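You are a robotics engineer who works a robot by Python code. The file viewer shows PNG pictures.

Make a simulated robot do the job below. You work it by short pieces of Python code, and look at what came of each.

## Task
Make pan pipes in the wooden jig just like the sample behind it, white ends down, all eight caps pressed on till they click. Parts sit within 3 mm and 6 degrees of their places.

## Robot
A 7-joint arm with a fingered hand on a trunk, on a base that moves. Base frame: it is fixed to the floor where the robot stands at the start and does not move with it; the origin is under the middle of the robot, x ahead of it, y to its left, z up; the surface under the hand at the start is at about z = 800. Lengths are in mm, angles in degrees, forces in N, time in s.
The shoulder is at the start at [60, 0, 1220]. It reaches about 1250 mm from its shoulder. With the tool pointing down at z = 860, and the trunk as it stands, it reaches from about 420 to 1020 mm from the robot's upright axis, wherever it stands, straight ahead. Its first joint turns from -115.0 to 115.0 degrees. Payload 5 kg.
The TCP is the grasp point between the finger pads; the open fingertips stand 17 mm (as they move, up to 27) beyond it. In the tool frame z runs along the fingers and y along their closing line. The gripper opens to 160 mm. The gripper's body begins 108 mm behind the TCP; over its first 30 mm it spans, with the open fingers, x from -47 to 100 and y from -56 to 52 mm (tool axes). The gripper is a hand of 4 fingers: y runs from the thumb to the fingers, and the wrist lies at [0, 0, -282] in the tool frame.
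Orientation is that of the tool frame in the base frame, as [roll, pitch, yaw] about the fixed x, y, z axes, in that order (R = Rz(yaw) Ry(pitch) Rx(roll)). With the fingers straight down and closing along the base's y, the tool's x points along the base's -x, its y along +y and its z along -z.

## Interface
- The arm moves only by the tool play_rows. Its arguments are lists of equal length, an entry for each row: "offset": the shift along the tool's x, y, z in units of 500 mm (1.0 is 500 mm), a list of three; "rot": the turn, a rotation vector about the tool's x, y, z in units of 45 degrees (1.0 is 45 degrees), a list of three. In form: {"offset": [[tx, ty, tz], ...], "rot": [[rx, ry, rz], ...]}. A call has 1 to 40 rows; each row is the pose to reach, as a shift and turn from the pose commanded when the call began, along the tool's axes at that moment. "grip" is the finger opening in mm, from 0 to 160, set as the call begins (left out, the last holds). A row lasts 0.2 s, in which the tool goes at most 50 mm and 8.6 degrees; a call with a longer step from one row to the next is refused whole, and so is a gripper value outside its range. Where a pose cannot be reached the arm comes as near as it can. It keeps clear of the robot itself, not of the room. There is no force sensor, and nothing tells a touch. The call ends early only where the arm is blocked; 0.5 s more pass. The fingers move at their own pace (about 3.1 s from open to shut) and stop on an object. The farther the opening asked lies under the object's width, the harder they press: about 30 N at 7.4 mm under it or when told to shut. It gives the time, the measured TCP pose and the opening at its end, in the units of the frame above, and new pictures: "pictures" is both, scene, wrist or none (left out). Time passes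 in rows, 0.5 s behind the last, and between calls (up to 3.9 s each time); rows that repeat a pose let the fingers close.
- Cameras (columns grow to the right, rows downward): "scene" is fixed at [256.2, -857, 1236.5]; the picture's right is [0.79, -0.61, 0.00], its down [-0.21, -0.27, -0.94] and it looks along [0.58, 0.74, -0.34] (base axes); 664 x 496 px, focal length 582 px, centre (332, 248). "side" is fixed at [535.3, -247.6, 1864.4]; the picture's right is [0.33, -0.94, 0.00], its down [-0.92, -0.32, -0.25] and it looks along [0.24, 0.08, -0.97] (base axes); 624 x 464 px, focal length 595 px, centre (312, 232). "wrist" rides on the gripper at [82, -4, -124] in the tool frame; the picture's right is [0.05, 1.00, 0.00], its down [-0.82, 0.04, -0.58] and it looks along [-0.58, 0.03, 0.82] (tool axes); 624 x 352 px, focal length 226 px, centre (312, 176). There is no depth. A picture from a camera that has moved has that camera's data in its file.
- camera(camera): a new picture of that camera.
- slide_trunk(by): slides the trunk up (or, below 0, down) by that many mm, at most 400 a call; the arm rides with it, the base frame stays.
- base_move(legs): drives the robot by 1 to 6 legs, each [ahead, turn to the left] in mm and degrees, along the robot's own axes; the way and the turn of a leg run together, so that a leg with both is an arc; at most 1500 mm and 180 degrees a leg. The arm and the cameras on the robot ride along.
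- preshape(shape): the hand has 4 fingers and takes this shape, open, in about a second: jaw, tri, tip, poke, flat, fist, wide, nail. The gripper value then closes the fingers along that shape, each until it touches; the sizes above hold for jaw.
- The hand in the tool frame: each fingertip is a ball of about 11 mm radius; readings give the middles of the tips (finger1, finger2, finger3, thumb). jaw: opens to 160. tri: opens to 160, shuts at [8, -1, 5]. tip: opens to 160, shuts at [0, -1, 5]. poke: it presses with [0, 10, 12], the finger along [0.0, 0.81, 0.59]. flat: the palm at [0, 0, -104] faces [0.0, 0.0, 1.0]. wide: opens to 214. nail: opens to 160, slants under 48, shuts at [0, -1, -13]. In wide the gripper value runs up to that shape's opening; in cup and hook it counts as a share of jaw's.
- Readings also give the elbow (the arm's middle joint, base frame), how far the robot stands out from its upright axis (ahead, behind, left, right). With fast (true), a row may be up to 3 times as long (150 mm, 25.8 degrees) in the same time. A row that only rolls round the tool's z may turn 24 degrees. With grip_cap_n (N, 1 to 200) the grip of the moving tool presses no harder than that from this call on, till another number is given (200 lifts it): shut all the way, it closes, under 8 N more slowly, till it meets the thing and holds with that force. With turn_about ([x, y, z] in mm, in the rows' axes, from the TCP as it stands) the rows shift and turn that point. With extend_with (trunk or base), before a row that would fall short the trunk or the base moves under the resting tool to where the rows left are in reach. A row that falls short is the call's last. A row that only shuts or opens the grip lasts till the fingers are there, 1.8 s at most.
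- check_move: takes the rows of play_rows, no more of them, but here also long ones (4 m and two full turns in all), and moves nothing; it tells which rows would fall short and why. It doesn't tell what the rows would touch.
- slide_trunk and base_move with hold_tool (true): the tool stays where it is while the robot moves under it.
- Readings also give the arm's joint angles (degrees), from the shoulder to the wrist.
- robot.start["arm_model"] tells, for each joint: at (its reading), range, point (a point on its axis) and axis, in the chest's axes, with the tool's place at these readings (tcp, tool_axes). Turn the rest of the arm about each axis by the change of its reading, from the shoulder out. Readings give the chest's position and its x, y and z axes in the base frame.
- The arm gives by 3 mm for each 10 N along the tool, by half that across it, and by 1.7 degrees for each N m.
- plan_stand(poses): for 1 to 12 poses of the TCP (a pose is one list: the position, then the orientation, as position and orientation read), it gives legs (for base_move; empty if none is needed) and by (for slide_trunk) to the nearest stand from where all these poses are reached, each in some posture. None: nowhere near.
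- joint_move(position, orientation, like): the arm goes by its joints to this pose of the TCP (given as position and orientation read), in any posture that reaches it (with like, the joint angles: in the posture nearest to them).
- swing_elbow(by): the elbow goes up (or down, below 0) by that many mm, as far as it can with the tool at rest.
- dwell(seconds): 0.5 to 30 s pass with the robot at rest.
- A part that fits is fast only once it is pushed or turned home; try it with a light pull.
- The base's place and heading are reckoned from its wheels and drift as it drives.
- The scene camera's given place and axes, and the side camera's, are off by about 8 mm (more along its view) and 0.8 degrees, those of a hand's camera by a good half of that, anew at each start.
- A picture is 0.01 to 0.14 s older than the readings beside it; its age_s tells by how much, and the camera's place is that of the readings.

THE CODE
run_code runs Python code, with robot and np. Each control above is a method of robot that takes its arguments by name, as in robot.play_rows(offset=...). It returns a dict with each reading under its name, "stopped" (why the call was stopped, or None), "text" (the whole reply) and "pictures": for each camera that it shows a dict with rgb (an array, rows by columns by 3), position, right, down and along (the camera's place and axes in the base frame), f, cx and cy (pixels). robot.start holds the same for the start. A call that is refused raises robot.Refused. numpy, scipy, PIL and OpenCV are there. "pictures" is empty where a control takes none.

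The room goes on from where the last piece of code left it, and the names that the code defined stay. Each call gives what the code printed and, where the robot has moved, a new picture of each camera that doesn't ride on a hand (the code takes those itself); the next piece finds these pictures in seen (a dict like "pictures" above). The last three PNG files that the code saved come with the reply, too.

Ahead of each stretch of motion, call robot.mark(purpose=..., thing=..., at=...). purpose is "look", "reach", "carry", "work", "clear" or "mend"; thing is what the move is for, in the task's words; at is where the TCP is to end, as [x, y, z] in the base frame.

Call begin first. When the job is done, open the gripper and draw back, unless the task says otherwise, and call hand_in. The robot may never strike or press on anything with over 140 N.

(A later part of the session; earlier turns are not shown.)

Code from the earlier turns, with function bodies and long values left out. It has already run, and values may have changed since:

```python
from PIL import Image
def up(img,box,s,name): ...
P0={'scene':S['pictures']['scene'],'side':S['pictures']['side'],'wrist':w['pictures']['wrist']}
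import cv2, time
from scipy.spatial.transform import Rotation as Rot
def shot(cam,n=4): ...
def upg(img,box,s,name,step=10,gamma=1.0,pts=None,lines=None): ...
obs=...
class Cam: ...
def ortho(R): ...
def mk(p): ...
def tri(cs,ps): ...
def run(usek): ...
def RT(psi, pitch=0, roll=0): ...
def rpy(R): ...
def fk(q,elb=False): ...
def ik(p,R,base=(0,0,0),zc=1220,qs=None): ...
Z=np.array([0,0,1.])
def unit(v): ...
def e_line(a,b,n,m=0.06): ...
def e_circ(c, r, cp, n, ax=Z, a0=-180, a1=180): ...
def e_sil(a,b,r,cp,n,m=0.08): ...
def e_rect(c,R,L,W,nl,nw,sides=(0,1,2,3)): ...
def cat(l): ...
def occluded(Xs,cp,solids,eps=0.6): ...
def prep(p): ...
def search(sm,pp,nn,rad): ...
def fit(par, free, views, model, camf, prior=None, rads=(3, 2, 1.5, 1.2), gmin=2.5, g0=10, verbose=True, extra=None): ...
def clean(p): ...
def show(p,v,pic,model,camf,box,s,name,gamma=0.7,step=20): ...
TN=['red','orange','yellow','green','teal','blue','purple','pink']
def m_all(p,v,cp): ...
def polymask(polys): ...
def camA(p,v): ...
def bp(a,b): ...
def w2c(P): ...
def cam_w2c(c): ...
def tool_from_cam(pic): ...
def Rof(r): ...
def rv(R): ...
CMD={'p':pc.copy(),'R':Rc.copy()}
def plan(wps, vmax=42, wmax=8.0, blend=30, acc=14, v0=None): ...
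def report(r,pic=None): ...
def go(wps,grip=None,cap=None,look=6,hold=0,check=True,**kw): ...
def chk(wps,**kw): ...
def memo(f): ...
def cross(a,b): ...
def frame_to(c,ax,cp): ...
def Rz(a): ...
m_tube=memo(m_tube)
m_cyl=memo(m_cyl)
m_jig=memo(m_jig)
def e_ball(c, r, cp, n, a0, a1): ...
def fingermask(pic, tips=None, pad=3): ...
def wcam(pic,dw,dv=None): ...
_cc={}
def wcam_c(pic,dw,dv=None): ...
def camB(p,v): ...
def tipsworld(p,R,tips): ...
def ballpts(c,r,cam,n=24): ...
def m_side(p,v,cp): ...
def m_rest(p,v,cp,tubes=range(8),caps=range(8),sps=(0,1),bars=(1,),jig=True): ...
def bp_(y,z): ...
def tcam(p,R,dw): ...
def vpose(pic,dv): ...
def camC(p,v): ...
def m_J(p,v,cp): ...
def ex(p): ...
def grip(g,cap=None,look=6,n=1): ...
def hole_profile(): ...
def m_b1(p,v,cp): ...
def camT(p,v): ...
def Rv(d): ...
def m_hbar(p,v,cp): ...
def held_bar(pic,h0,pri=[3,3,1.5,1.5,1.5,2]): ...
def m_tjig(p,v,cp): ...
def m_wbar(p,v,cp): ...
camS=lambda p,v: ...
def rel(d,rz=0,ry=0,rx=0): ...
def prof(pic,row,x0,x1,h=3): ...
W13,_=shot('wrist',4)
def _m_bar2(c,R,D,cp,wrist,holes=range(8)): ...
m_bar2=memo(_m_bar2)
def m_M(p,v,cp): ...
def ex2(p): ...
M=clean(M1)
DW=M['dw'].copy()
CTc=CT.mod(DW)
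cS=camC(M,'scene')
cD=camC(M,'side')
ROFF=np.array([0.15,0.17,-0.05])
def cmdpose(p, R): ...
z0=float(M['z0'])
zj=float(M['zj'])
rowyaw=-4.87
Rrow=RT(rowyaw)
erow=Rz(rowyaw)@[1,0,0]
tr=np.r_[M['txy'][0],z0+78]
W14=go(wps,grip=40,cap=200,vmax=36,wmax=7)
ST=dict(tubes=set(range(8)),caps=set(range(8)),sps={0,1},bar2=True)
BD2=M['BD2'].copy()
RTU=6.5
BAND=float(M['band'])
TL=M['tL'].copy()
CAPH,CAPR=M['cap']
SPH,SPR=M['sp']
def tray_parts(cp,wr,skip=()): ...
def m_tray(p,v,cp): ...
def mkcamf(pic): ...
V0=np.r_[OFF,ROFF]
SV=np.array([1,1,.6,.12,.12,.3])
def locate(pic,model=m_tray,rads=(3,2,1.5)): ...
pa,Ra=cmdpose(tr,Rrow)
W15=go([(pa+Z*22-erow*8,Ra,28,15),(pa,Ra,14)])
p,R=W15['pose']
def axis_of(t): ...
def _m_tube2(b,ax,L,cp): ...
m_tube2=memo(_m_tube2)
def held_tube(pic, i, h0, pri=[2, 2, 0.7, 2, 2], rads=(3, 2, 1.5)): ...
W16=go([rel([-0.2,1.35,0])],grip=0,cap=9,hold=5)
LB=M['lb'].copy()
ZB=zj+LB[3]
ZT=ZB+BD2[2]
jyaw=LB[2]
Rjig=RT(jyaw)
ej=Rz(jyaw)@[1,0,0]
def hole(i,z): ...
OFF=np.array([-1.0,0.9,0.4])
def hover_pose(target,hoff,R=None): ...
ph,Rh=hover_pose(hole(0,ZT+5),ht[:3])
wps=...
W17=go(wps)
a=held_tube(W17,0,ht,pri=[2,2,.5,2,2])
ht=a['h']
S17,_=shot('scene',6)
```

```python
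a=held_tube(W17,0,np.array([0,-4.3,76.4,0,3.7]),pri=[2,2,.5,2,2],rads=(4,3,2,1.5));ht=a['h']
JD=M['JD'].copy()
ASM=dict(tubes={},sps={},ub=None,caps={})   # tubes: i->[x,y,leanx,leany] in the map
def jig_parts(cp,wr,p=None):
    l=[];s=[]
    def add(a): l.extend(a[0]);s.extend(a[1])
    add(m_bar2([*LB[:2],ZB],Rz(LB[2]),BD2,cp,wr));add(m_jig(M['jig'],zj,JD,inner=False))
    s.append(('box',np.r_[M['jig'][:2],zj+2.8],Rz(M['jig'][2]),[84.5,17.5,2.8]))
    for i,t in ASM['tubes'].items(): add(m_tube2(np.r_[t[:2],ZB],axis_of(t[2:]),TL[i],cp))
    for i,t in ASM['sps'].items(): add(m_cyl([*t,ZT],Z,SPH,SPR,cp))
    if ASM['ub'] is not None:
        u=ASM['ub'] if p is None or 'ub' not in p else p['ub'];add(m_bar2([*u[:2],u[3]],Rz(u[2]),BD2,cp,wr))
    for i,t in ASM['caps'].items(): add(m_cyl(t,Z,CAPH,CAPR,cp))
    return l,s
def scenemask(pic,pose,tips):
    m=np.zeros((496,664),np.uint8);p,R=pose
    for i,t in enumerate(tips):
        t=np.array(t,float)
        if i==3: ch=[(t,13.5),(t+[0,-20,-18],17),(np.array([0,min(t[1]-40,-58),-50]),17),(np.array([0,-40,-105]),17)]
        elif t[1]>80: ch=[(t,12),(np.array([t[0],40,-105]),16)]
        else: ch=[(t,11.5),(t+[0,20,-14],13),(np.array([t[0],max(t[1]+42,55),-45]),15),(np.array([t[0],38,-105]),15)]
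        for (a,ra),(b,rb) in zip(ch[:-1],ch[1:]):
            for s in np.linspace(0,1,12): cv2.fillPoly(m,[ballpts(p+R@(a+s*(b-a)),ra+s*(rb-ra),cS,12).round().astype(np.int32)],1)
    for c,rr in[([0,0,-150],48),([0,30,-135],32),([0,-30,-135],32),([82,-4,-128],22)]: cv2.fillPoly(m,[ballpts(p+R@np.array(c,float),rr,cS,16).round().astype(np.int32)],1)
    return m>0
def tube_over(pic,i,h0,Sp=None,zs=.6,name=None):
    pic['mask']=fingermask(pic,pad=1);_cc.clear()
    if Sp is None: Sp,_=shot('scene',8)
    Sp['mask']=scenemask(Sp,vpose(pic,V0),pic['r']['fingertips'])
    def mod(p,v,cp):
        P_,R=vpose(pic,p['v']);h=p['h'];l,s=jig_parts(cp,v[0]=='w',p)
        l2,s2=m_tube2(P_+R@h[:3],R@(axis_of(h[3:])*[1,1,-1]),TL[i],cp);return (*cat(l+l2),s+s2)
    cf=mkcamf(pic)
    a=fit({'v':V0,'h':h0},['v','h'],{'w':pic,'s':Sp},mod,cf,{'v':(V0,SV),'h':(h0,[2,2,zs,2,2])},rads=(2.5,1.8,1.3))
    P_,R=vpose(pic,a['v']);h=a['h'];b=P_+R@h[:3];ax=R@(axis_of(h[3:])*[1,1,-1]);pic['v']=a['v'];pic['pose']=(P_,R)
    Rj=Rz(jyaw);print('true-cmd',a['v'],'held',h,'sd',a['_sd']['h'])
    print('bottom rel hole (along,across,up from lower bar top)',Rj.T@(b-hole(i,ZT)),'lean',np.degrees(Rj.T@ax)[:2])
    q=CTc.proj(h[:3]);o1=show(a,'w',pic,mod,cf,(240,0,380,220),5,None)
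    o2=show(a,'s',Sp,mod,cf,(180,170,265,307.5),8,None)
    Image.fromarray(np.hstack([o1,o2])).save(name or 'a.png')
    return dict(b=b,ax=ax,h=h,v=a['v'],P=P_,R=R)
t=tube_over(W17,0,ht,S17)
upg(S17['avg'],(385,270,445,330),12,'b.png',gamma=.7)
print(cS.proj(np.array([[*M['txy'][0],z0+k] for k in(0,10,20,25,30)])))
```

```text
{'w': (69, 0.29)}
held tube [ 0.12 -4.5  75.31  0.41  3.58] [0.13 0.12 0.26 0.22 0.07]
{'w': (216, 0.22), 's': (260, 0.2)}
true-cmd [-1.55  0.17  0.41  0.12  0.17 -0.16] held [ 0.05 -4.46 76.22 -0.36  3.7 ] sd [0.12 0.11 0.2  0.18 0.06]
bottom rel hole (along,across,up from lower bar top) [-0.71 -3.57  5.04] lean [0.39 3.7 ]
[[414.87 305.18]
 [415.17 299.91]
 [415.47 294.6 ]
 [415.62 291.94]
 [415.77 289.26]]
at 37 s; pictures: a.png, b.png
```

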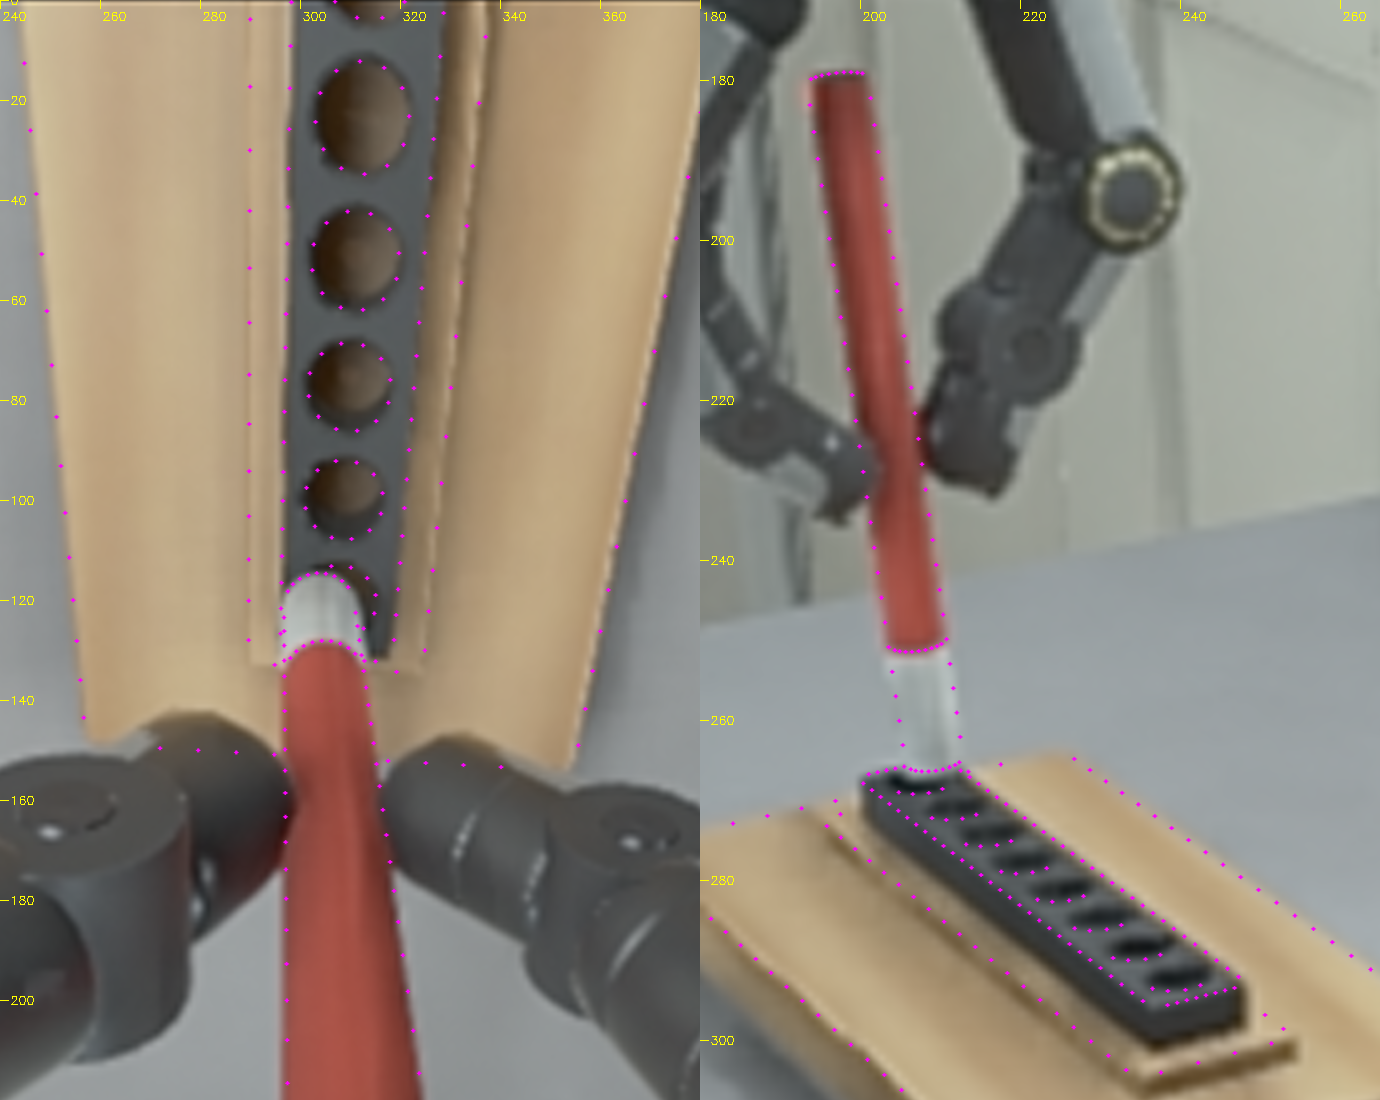

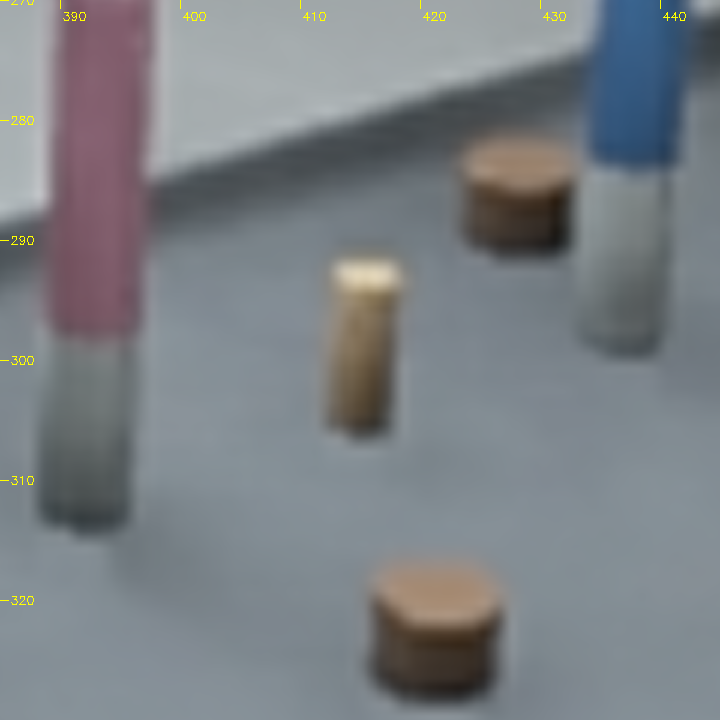

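```python
def align(t,target,upright=True):
    # command that takes the measured point t['b'] to target and the axis t['ax'] to vertical
    c=cross(t['ax'],Z);Rr=Rot.from_rotvec(c/max(np.linalg.norm(c),1e-9)*np.arcsin(np.linalg.norm(c))).as_matrix() if upright else np.eye(3)
    Pn=target+Rr@(t['P']-t['b'])
    return CMD['p']+(Pn-t['P']),Rr@CMD['R']
p_,R_=align(t,hole(0,ZT+2.2))
W18=go([(p_,R_,10)],hold=0)
t=tube_over(W18,0,t['h'])
```

```text
rows 3 t=37.8 gap=8.8 stopped=None | cmd [709.82  45.38 922.54] | read-cmd [-0.62  0.22  1.06] [-0.06 -0.01  0.07] | cam-cmd [ 0.65  0.6  -0.34] [-0.02 -0.17 -0.04]
  tips [[30.4, 104.1, -1.5], [-0.1, 14.3, 7.1], [-29.3, 105.2, 0.2], [0.1, -17.0, 3.6]] q [-21.9, 47.3, 46.5, 116.5, -49.5, 42.1, -114.3] chest [131.2, -105.7, 1220.4]
{'w': (212, 0.27), 's': (262, 0.2)}
true-cmd [-1.64  0.52  0.4   0.1   0.02 -0.03] held [ 0.07 -4.55 76.28 -0.43  3.75] sd [0.12 0.11 0.19 0.17 0.06]
bottom rel hole (along,across,up from lower bar top) [ 0.32 -0.18  2.11] lean [0.07 0.2 ]
at 38 s; pictures: scene, side, a.png
```

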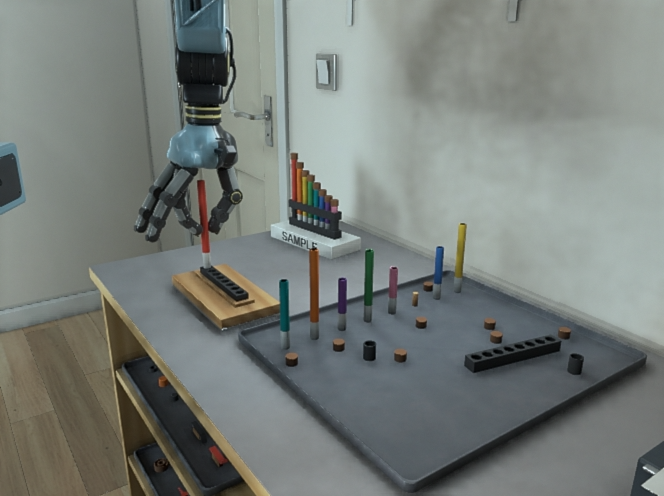

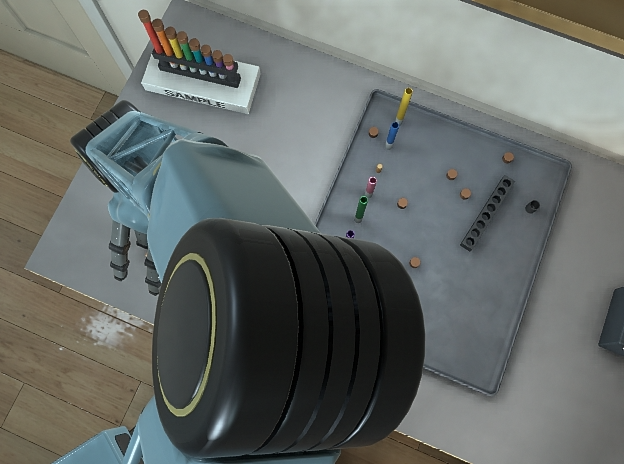

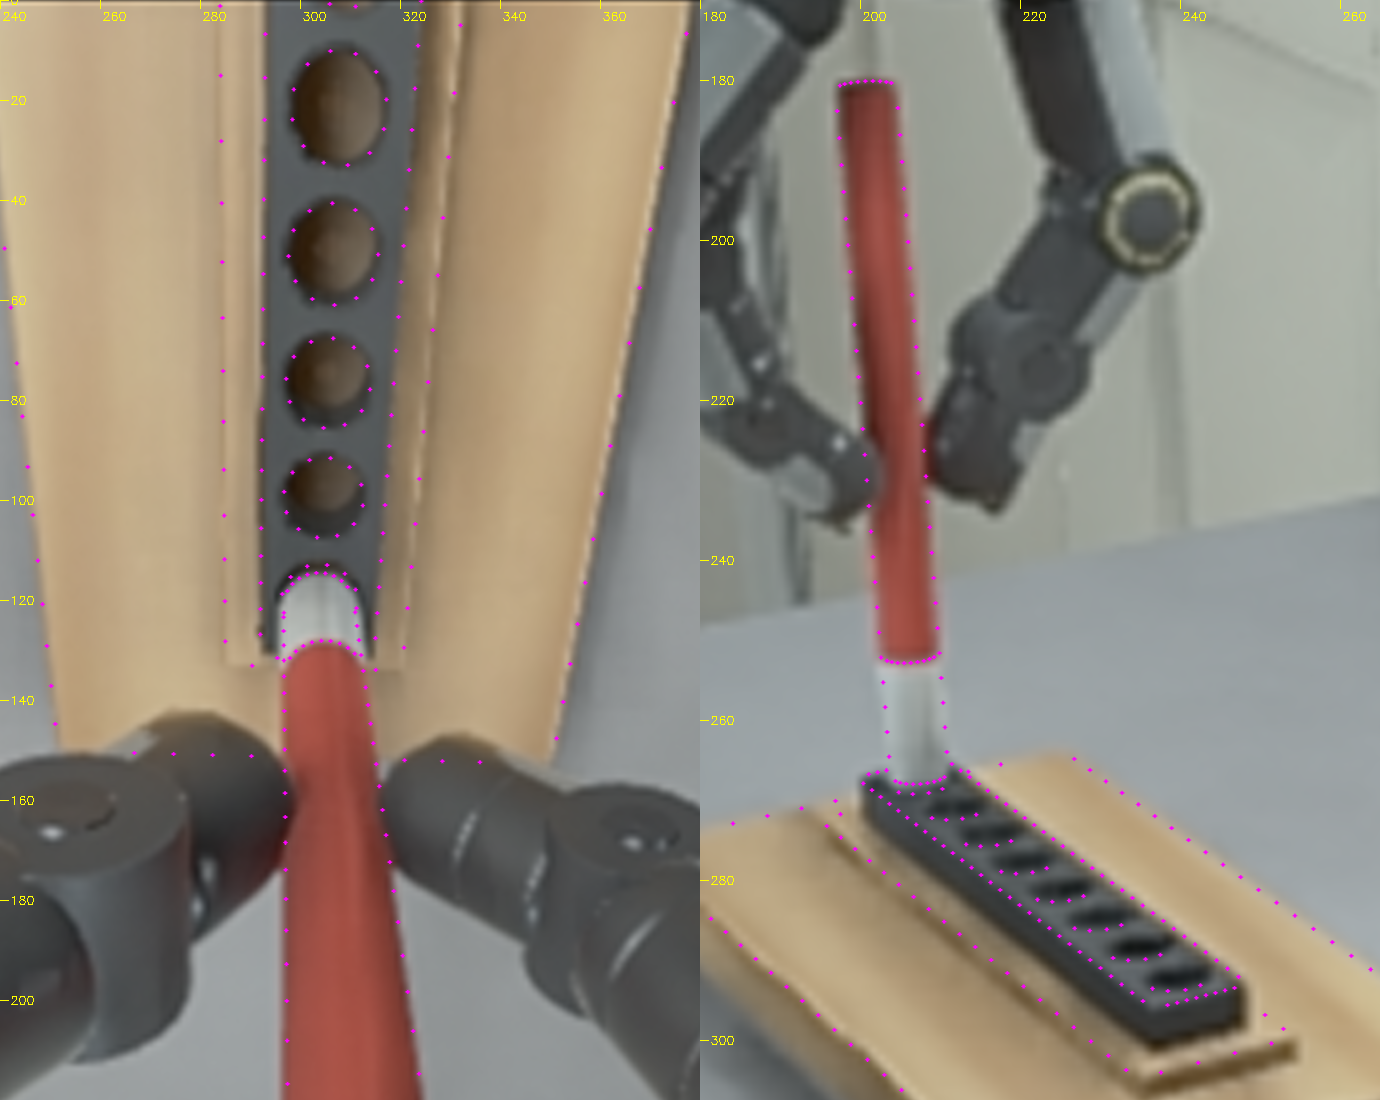

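```python
def insert(t,i,zend,zslow=None,dz=0):
    p1,R1=align(t,hole(i,t['b'][2]-0.5));p2=p1+Z*(zend-(t['b'][2]-0.5))
    return go([(p1,R1,4,0.2),(p1-Z*6,R1,4,0),(p2,R1,9)])
W19=insert(t,0,ZB-0.3)
t=tube_over(W19,0,t['h'],zs=1.5)
```

```text
rows 4 t=39.0 gap=8.7 stopped=None | cmd [709.87  44.96 903.48] | read-cmd [-1.37  1.54  3.02] [ 0.27  0.06 -0.03] | cam-cmd [-0.05  3.1   0.9 ] [0.21 0.07 0.04]
  tips [[30.4, 104.1, -1.5], [0.1, 15.1, 6.0], [-29.3, 105.2, 0.2], [0.1, -17.0, 3.6]] q [-22.6, 49.0, 45.1, 116.2, -50.8, 40.8, -113.7] chest [131.1, -105.8, 1220.4]
{'w': (204, 0.37), 's': (246, 0.2)}
true-cmd [-1.82  1.02  0.34  0.08 -0.03 -0.06] held [ 0.79 -4.3  74.66 -0.44  3.52] sd [0.16 0.14 0.2  0.21 0.07]
bottom rel hole (along,across,up from lower bar top) [ -0.26   0.28 -15.36] lean [ 0.02 -0.17]
at 39 s; pictures: scene, side, a.png
```

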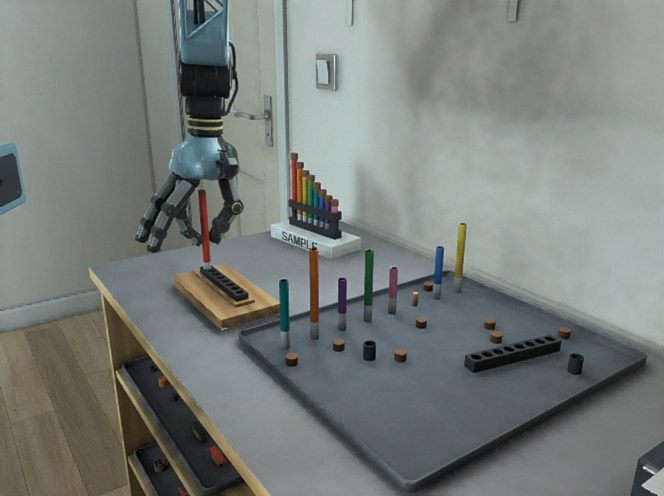

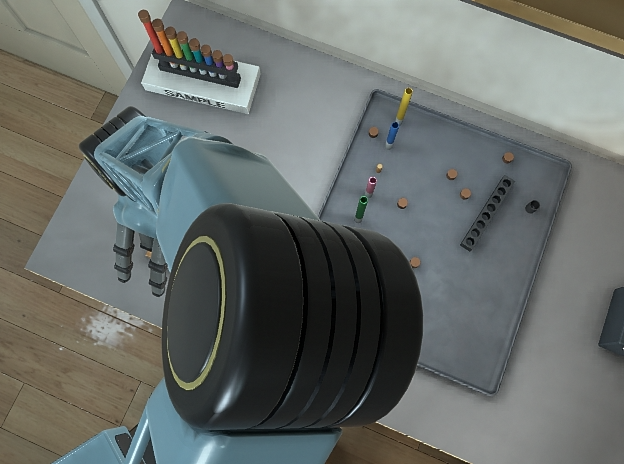

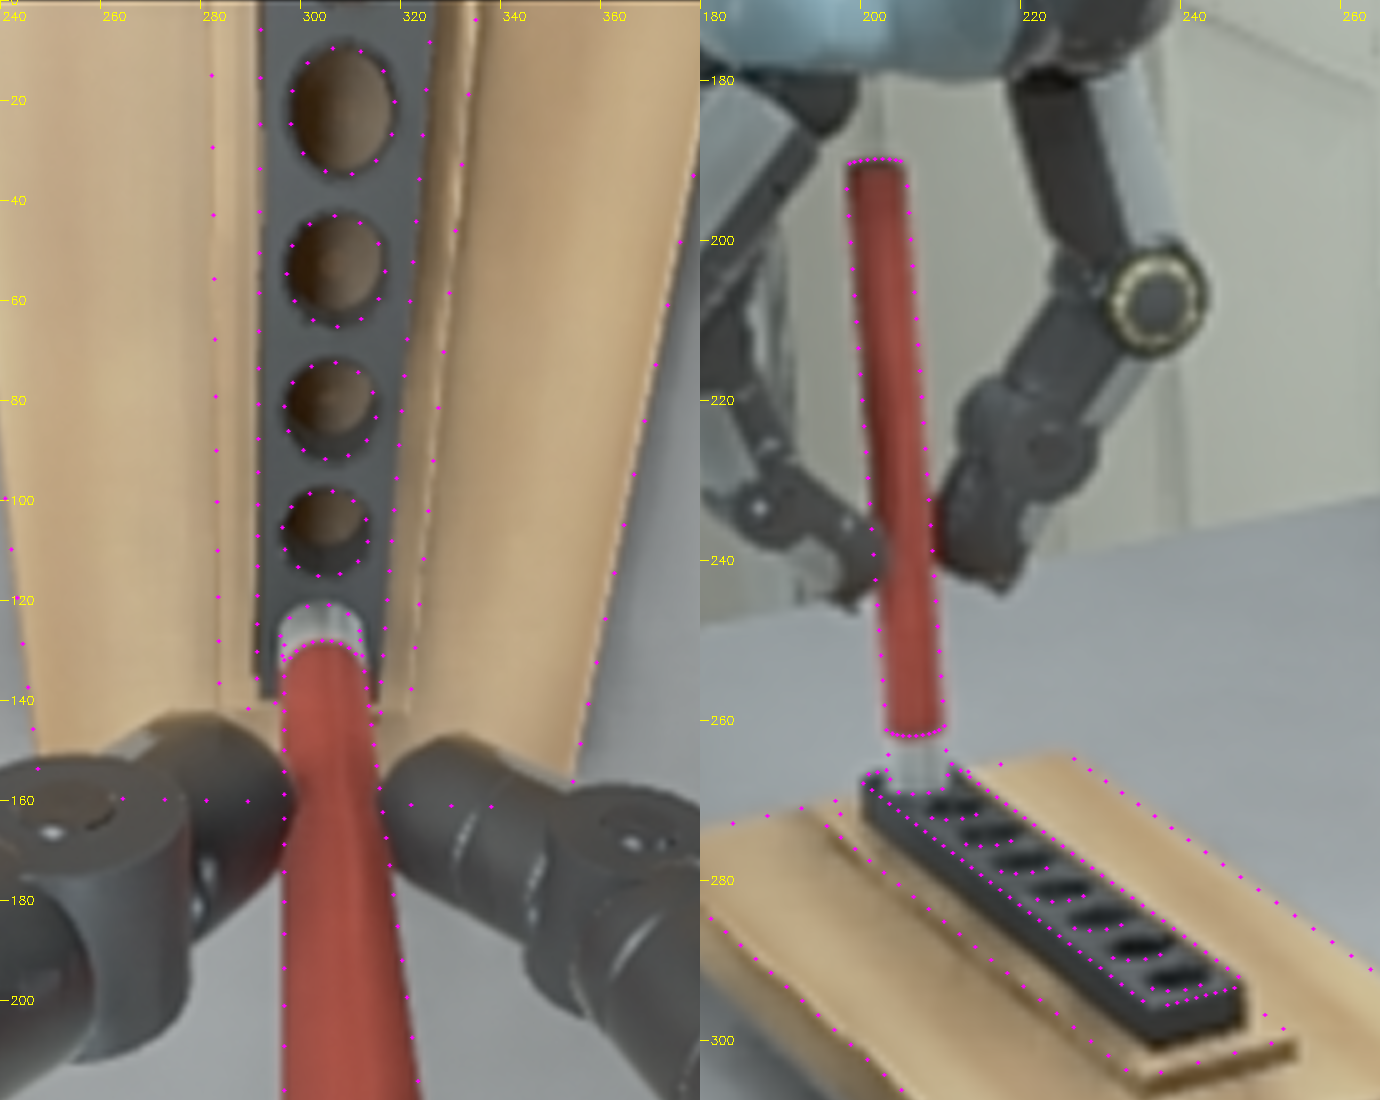

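```python
robot.mark(purpose='clear',thing='red tube',at=list(CMD['p']))
W20=grip(38,cap=200)
def stand(i,Sp,pic=None,t0=None):
    # a released tube in the jig
    def mod(p,v,cp):
        l,s=jig_parts(cp,v[0]=='w',p);t=p['t'];l2,s2=m_tube2(t[:3],axis_of(t[3:]),TL[i],cp);return (*cat(l+l2),s+s2)
    old=ASM['tubes'].pop(i,None)
    t0=np.r_[hole(i,ZB+.5),0,0] if t0 is None else t0;views={'s':Sp};fr=['t'];cf=lambda p,v:cS
    if pic is not None:
        pic['mask']=fingermask(pic,pad=1);_cc.clear();views['w']=pic;fr.append('v');cf=mkcamf(pic);Sp['mask']=scenemask(Sp,vpose(pic,V0),pic['r']['fingertips'])
    a=fit({'t':t0,'v':V0},fr,views,mod,cf,{'t':(t0,[.4,.4,2,1.5,1.5]),'v':(V0,SV)},rads=(2.5,1.8,1.3));t=a['t']
    Rj=Rz(jyaw);print(TN[i],'foot rel hole',Rj.T@(t[:3]-hole(i,ZT)),'lean',(Rj.T@np.r_[t[3:],0])[:2],'top z',t[2]+TL[i])
    ASM['tubes'][i]=np.r_[t[:2],t[3:]];TOPZ[i]=t[2]+TL[i];return a,mod,cf
TOPZ={}
S20,_=shot('scene',8);a,mod,cf=stand(0,S20,W20)
RL=-3.7;PIN=np.array([0,0.1,5.]);Rpick=RT(rowyaw,roll=RL);Rplace=RT(jyaw,roll=RL)
OFFT=np.array([-1.4,0.0,-0.2])
def cmdT(p,R): return np.asarray(p,float)-OFFT,Rv(ROFF).T@R
def pickpose(i,hg): return cmdT(np.r_[M['txy'][i],z0+hg]-Rpick@PIN,Rpick)
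pp_,Rp=pickpose(7,62)
wps=[(CMD['p']-ej*55+Z*45,CMD['R'],30,25),([790,-150,1005],RT(30),None,50),(pp_+Z*105-erow*8,Rp,36,25),(pp_+Z*25,Rp,28,5),(pp_,Rp,14)]
chk(wps)
robot.mark(purpose='reach',thing='pink tube',at=list(pp_))
W21=go(wps)
a=locate(W21);p,R=W21['pose'];print('tube at pinch, in tool',R.T@(np.r_[M['txy'][7],z0+62]-p))
show(a,'w',W21,m_tray,mkcamf(W21),(0,0,624,352),2.2,'a.png')
```

```text
t=40.6 gap=37.6 stopped=None | cmd [709.87  44.96 903.48] | read-cmd [-0.27  1.74  0.72] [ 0.18  0.17 -0.03] | cam-cmd [ 0.29  2.37 -1.32] [0.19 0.02 0.09]
  tips [[29.7, 125.2, -14.5], [-0.5, 28.3, 6.0], [-30.1, 123.8, -14.4], [0.2, -30.4, 4.1]] q [-22.7, 49.1, 45.1, 116.2, -50.8, 40.8, -113.7] chest [131.3, -105.7, 1220.3]
{'s': (254, 0.21), 'w': (215, 0.3)}
red foot rel hole [ -0.21   0.08 -14.68] lean [-0.94  0.27] top z 990.6360816954847
21 every row is in reach
fingertips at the last pose, as now bent (base frame): [[872.0, -126.0, 898.0], [894.0, -220.0, 873.0], [932.0, -130.0, 900.0], [889.0, -280.0, 871.0]]
rows 21 t=45.8 gap=37.7 stopped=None | cmd [ 892.41 -250.68  876.12] | read-cmd [-1.51  2.68  0.78] [0.25 0.16 0.22] | cam-cmd [ 0.1   1.92 -0.28] [0.09 0.2  0.07]
  tips [[30.3, 123.0, -13.0], [-0.5, 28.3, 6.0], [-29.7, 124.0, -13.4], [0.2, -30.4, 4.1]] q [-11.1, 54.4, 27.1, 92.6, -28.7, 40.4, -74.2] chest [131.3, -105.8, 1220.4]
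{'w': (376, 0.27)}
true-cmd [-0.4   0.52 -0.12  0.14  0.27  0.02] [0.07 0.05 0.11 0.03 0.03 0.02]
tube at pinch, in tool [ 0.95 -0.5   5.04]
at 46 s; pictures: scene, side, a.png
```

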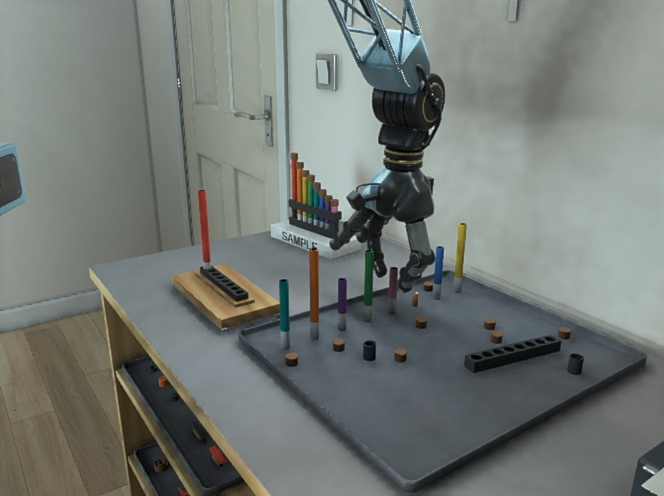

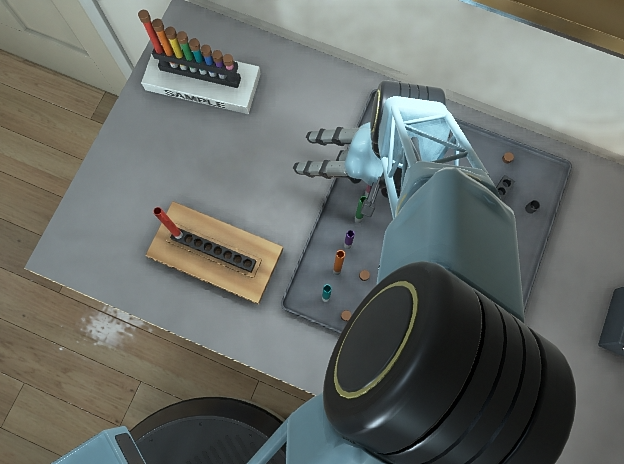

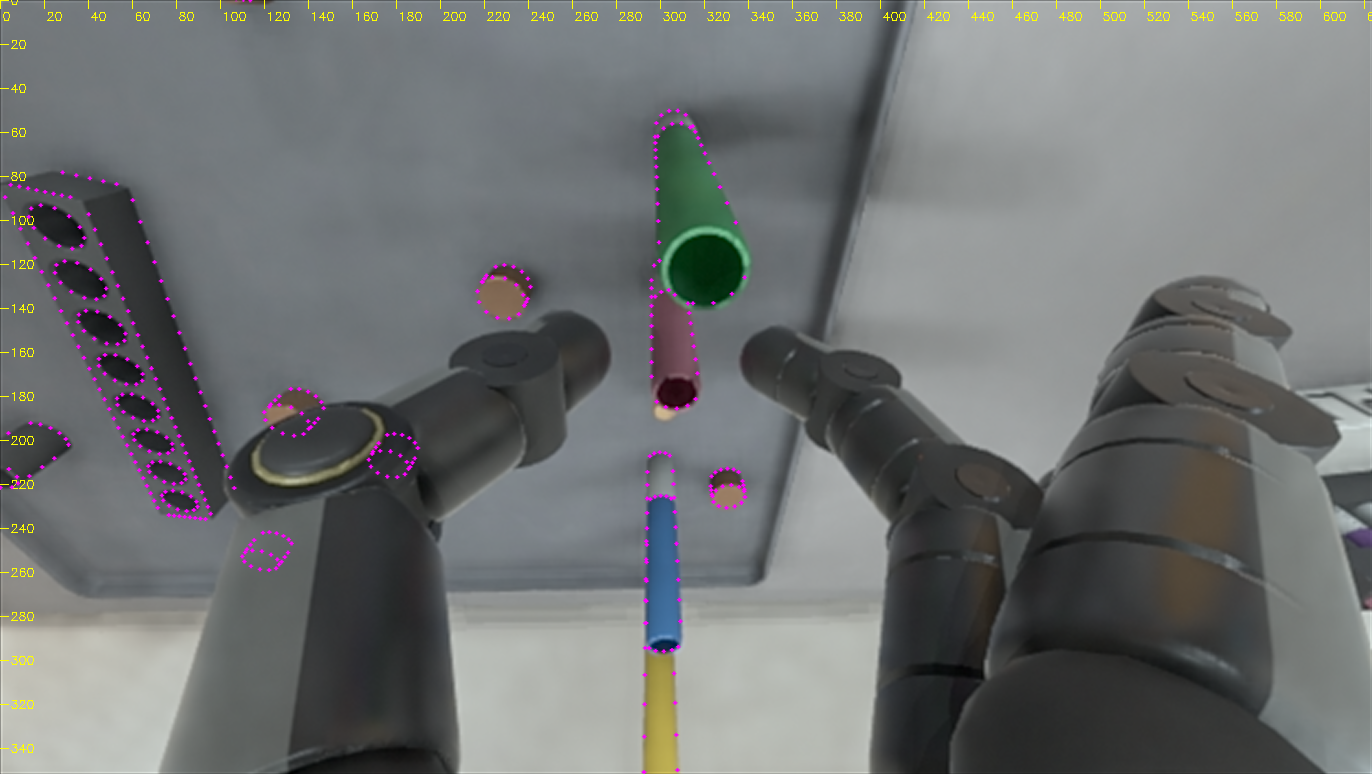

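```python
sr=tri([cS,cD],[obs['sred']['scene'],obs['sred']['side']]);sp_=tri([cS,cD],[obs['spink']['scene'],obs['spink']['side']]);pn=tri([cS,cD],[obs['pNR']['scene'],obs['pNR']['side']]);print(sr,sp_,pn)
cW0=camC(M,'w0')
def m_samp(p,v,cp):
    l=[];s=[];wr=v[0]=='w';x,y,yaw=p['s'];e=Rz(yaw)@[1,0,0];zb=float(p['zb'])
    def add(a): l.extend(a[0]);s.extend(a[1])
    for z in(zb,float(p['zu'])):
        R=Rz(yaw);c=np.array([x,y,z]);l+= [e_rect(c+Z*BD2[2],R,BD2[0],BD2[1],30,6),e_rect(c,R,BD2[0],BD2[1],30,6)];s.append(('box',c+Z*BD2[2]/2,R,BD2[:3]/2))
    for i in range(8):
        b=np.array([x,y,0])+e*BD2[3]*(3.5-i);zt=p['top'][i]
        l+=[e_sil(b+Z*(float(p['zu'])+17),b+Z*(zt-12),RTU,cp,5),e_circ(b+Z*float(p['zband']),RTU,cp,5,Z,-50,50)];s.append(('cyl',b+Z*zb,b+Z*(zt-11),RTU))
        add(m_cyl(b+Z*(zt-CAPH),Z,CAPH,CAPR,cp))
        if i in(0,7): s.append(('cyl',b+Z*(zb+16),b+Z*(zb+39),SPR))
    return (*cat(l),s)
cs_={'scene':cS,'side':cD,'w0':cW0}
mid=(sr+sp_)/2;yw=np.degrees(np.arctan2(*(sr-sp_)[1::-1]))
p0=dict(s=[mid[0],mid[1],yw],zb=pn[2],zu=pn[2]+39.5,zband=pn[2]+30,top=TL+(sr[2]-TL[0]))
a=fit(p0,list(p0),{'scene':P0['scene'],'side':P0['side'],'w0':P0['wrist']},m_samp,lambda p,v:cs_[v],rads=(2,1.5,1.2))
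SAMP=clean(a);print(SAMP);print('cap top - (lower bar underside + tube length)',a['top']-a['zb']-TL,'band',a['zband']-a['zb'],'upper bar',a['zu']-a['zb'],'pedestal',pn[2]-a['zb'])
show(a,'scene',P0['scene'],m_samp,lambda p,v:cs_[v],(275,145,355,250),11,'a.png')
upg(W13['avg'],(0,130,130,352),5,'b.png',gamma=.7)
```

```text
[1013.16  188.57  999.08] [1020.96   56.05  917.84] [978.57  15.22 832.81]
{'scene': (383, 0.31), 'side': (404, 0.26), 'w0': (426, 0.25)}
{'s': array([1016.46,  122.12,   93.33]), 'zb': array(834.88), 'zu': array(876.38), 'zband': array(863.89), 'top': array([999.71, 981.74, 966.13, 959.24, 945.04, 933.33, 923.71, 918.6 ])}
cap top - (lower bar underside + tube length) [3.91 2.75 2.95 4.25 4.01 3.68 5.27 3.97] band 29.011114766683136 upper bar 41.498350310465185 pedestal -2.071746390760836
at 46 s; pictures: a.png, b.png
```

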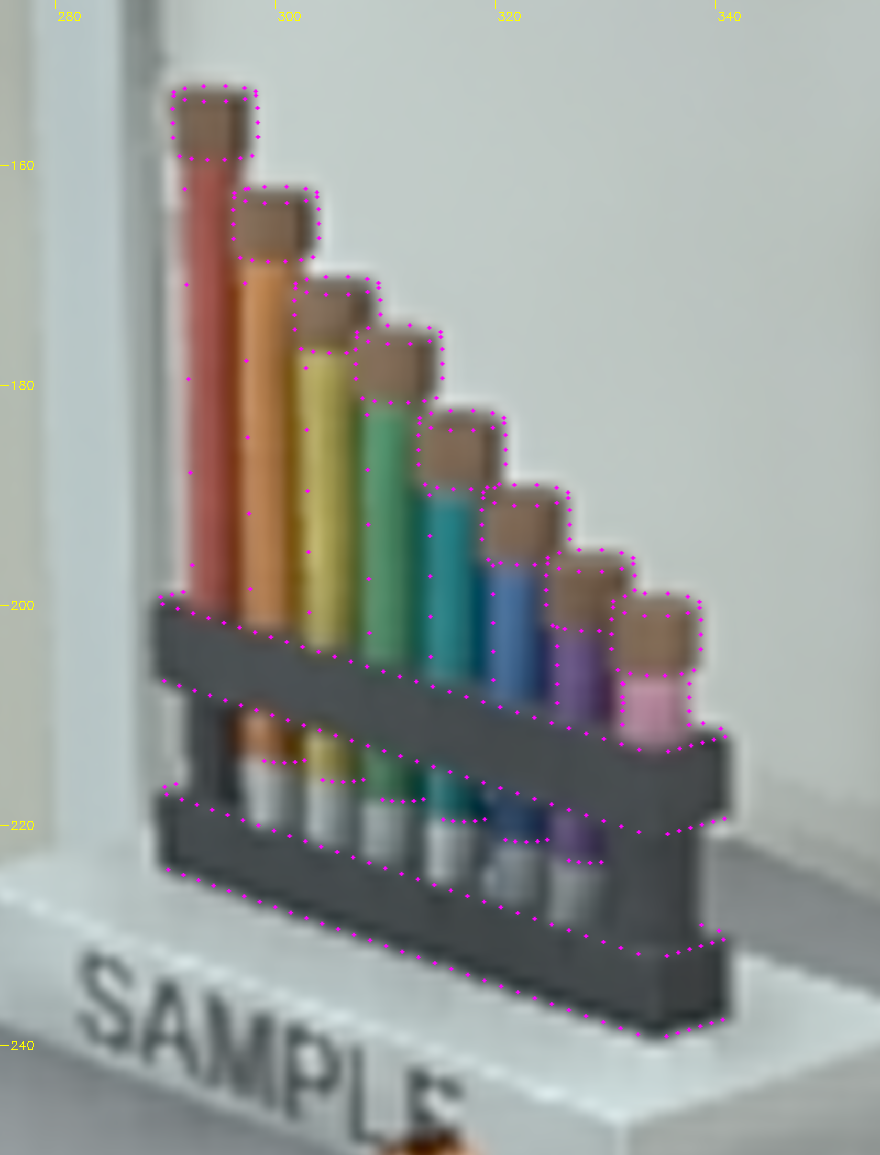

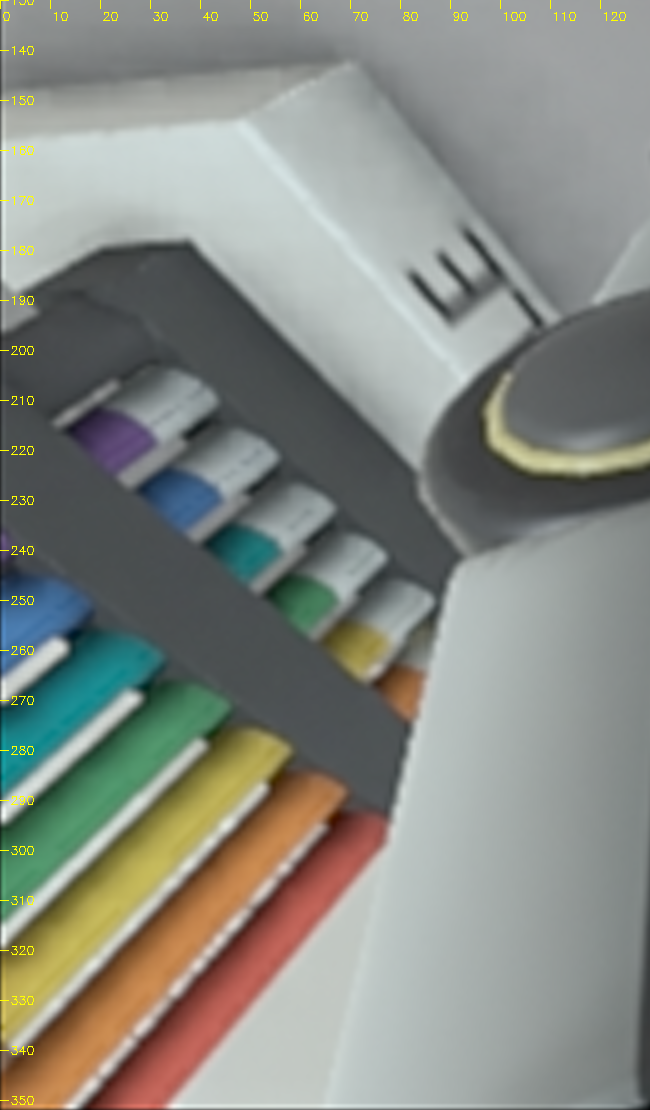

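```python
S21,_=shot('scene',12);D21,_=shot('side',8)
def mod(p,v,cp):
    l,s=m_bar2([*LB[:2],ZB+float(p['dz'])],Rz(LB[2]),BD2,cp,False);l=list(l);s=list(s)
    s.append(('box',np.r_[M['jig'][:2],zj+2.8],Rz(M['jig'][2]),[84.5,17.5,2.8]))
    t=p['t'];ax=axis_of(t[2:]);b=np.r_[t[:2],ZT]
    l+=[e_sil(b,b+ax*140,RTU,cp,30),e_circ(b+ax*p['zz'][0],RTU,cp,9,ax,-60,60),e_circ(b+ax*p['zz'][1],RTU,cp,9,ax,115,245)];s.append(('cyl',b,b+ax*p['zz'][1],RTU))
    return (*cat(l),s)
cs_={'s':cS,'d':cD}
t0=np.r_[hole(0,0)[:2],0,0]
a=fit(dict(dz=0,t=t0,zz=[13.5,145.5]),['dz','t','zz'],{'s':S21,'d':D21},mod,lambda p,v:cs_[v],{'t':(t0,[.3,.3,2,2])},rads=(2,1.5,1.2));print(clean(a),a['_sd'])
show(a,'s',S21,mod,lambda p,v:cs_[v],(185,245,255,305),16,'a.png')
upg(W20['avg'],(270,70,350,170),10,'b.png',gamma=.7)
```

```text
{'s': (178, 0.18), 'd': (181, 0.16)}
{'dz': array(0.), 't': array([707.74,  46.38,   0.13,  -0.19]), 'zz': array([ 13.57, 145.44])} {'dz': array(0.1), 't': array([0.16, 0.22, 0.11, 0.15]), 'zz': array([0.26, 0.25])}
at 46 s; pictures: a.png, b.png
```

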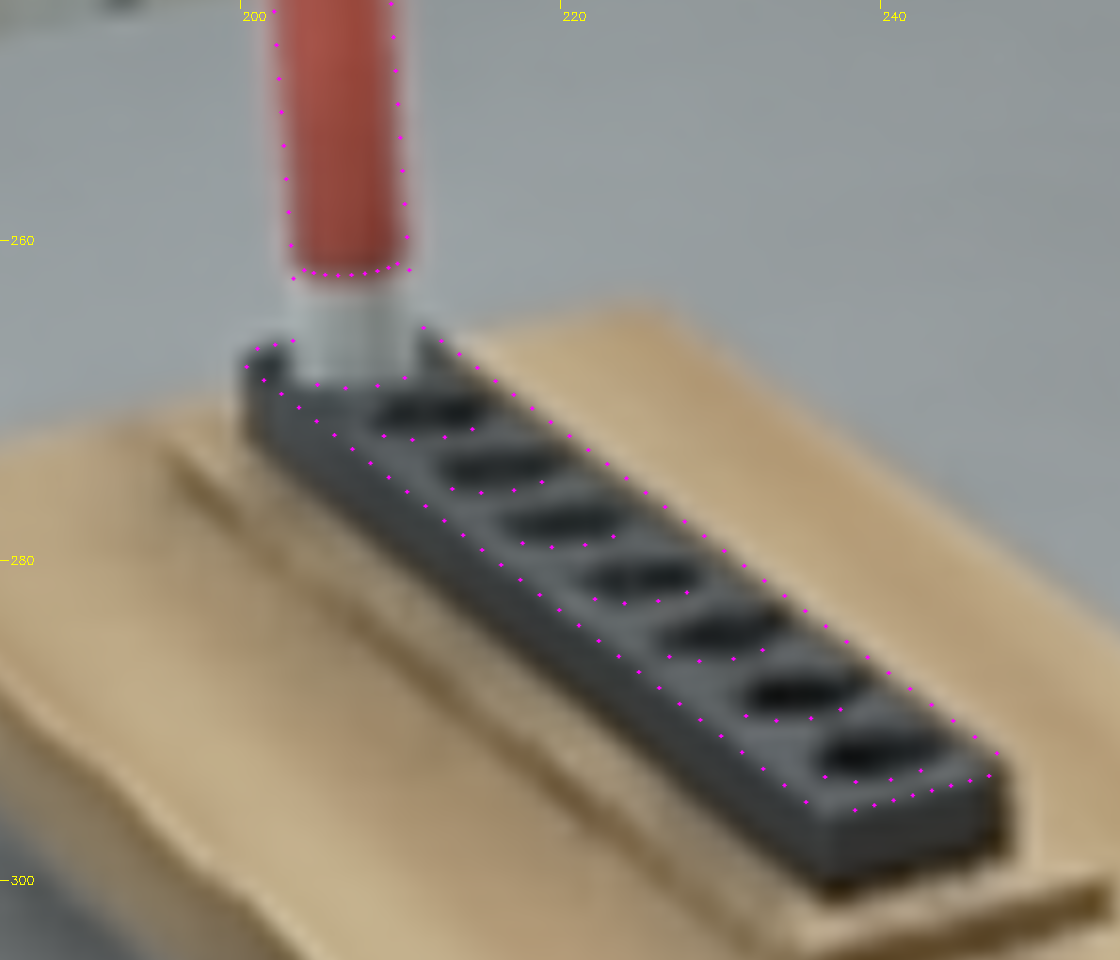

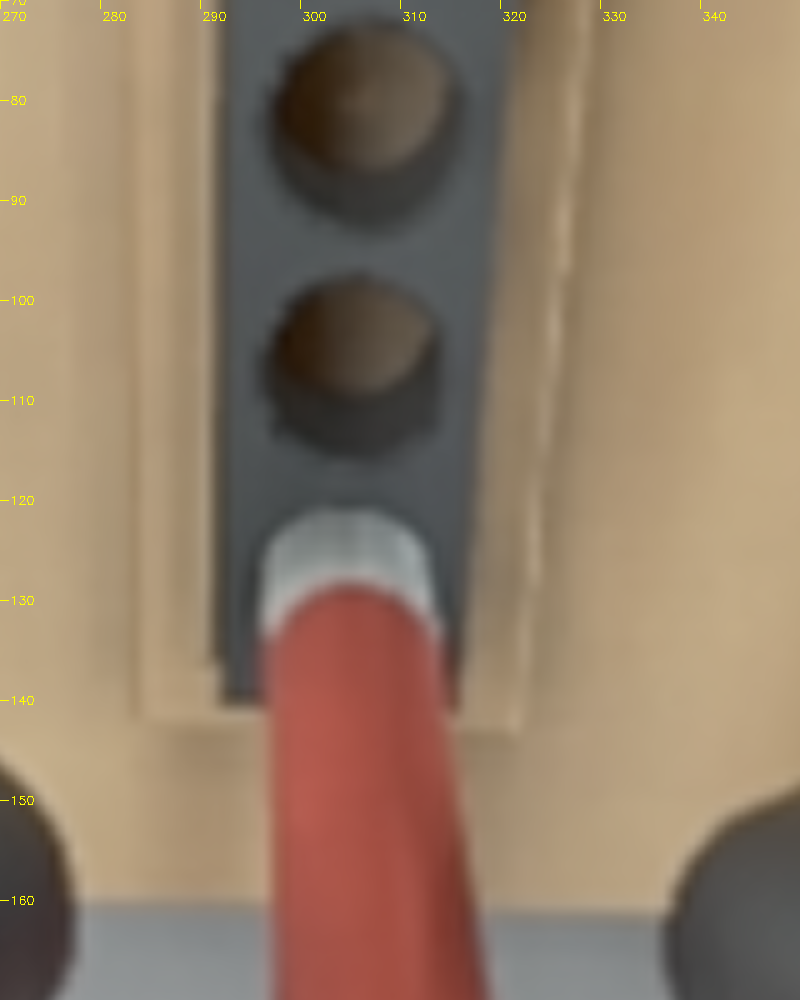

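```python
def close_tube(pic,i,hg,cap=9):
    p,R=pic['pose'];d=R.T@(np.r_[M['txy'][i],z0+hg]-p)-PIN
    # direct look at the tube itself
    h0=np.r_[R.T@(np.r_[M['txy'][i],z0]-p),np.degrees(R.T@Z)[:2]]
    W=go([rel([d[0],d[1],0])],grip=0,cap=cap,hold=4)
    h0[:2]-=d[:2];return W,h0
W22,h0=close_tube(W21,7,62)
print(h0);upg(W22['avg'],(220,60,400,230),5,'b.png',gamma=.7)
assert 7<W22['r']['finger_gap']<14
ST['tubes'].discard(7)
ph,Rh=hover_pose(hole(7,ZT+4),h0[:3],Rplace)
wps=[(CMD['p']+Z*48,CMD['R'],18,16),([872,-150,935],RT(0,roll=RL),32,35),([ph[0]+35,ph[1]+5,940],RT(78,roll=RL),None,25),(ph+Z*14,Rh,24,8),(ph,Rh,12)]
chk(wps)
```

```text
rows 5 t=47.2 gap=8.7 stopped=None | cmd [ 891.42 -251.2   876.08] | read-cmd [-0.52  3.1   1.22] [0.25 0.16 0.22] | cam-cmd [-0.33  3.1  -1.79] [0.03 0.16 0.14]
  tips [[29.0, 122.2, -11.1], [-1.0, 14.2, 7.1], [-29.7, 124.0, -13.4], [-0.5, -18.9, 4.1]] q [-11.1, 54.3, 27.1, 92.8, -28.7, 40.2, -74.2] chest [131.3, -105.8, 1220.4]
[-0.1  -3.88 66.92  0.09  3.68]
20 every row is in reach
fingertips at the last pose, as now bent (base frame): [[574.0, -105.0, 936.0], [683.0, -85.0, 910.0], [577.0, -45.0, 938.0], [716.0, -87.0, 911.0]]
at 47 s; pictures: scene, side, b.png
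```

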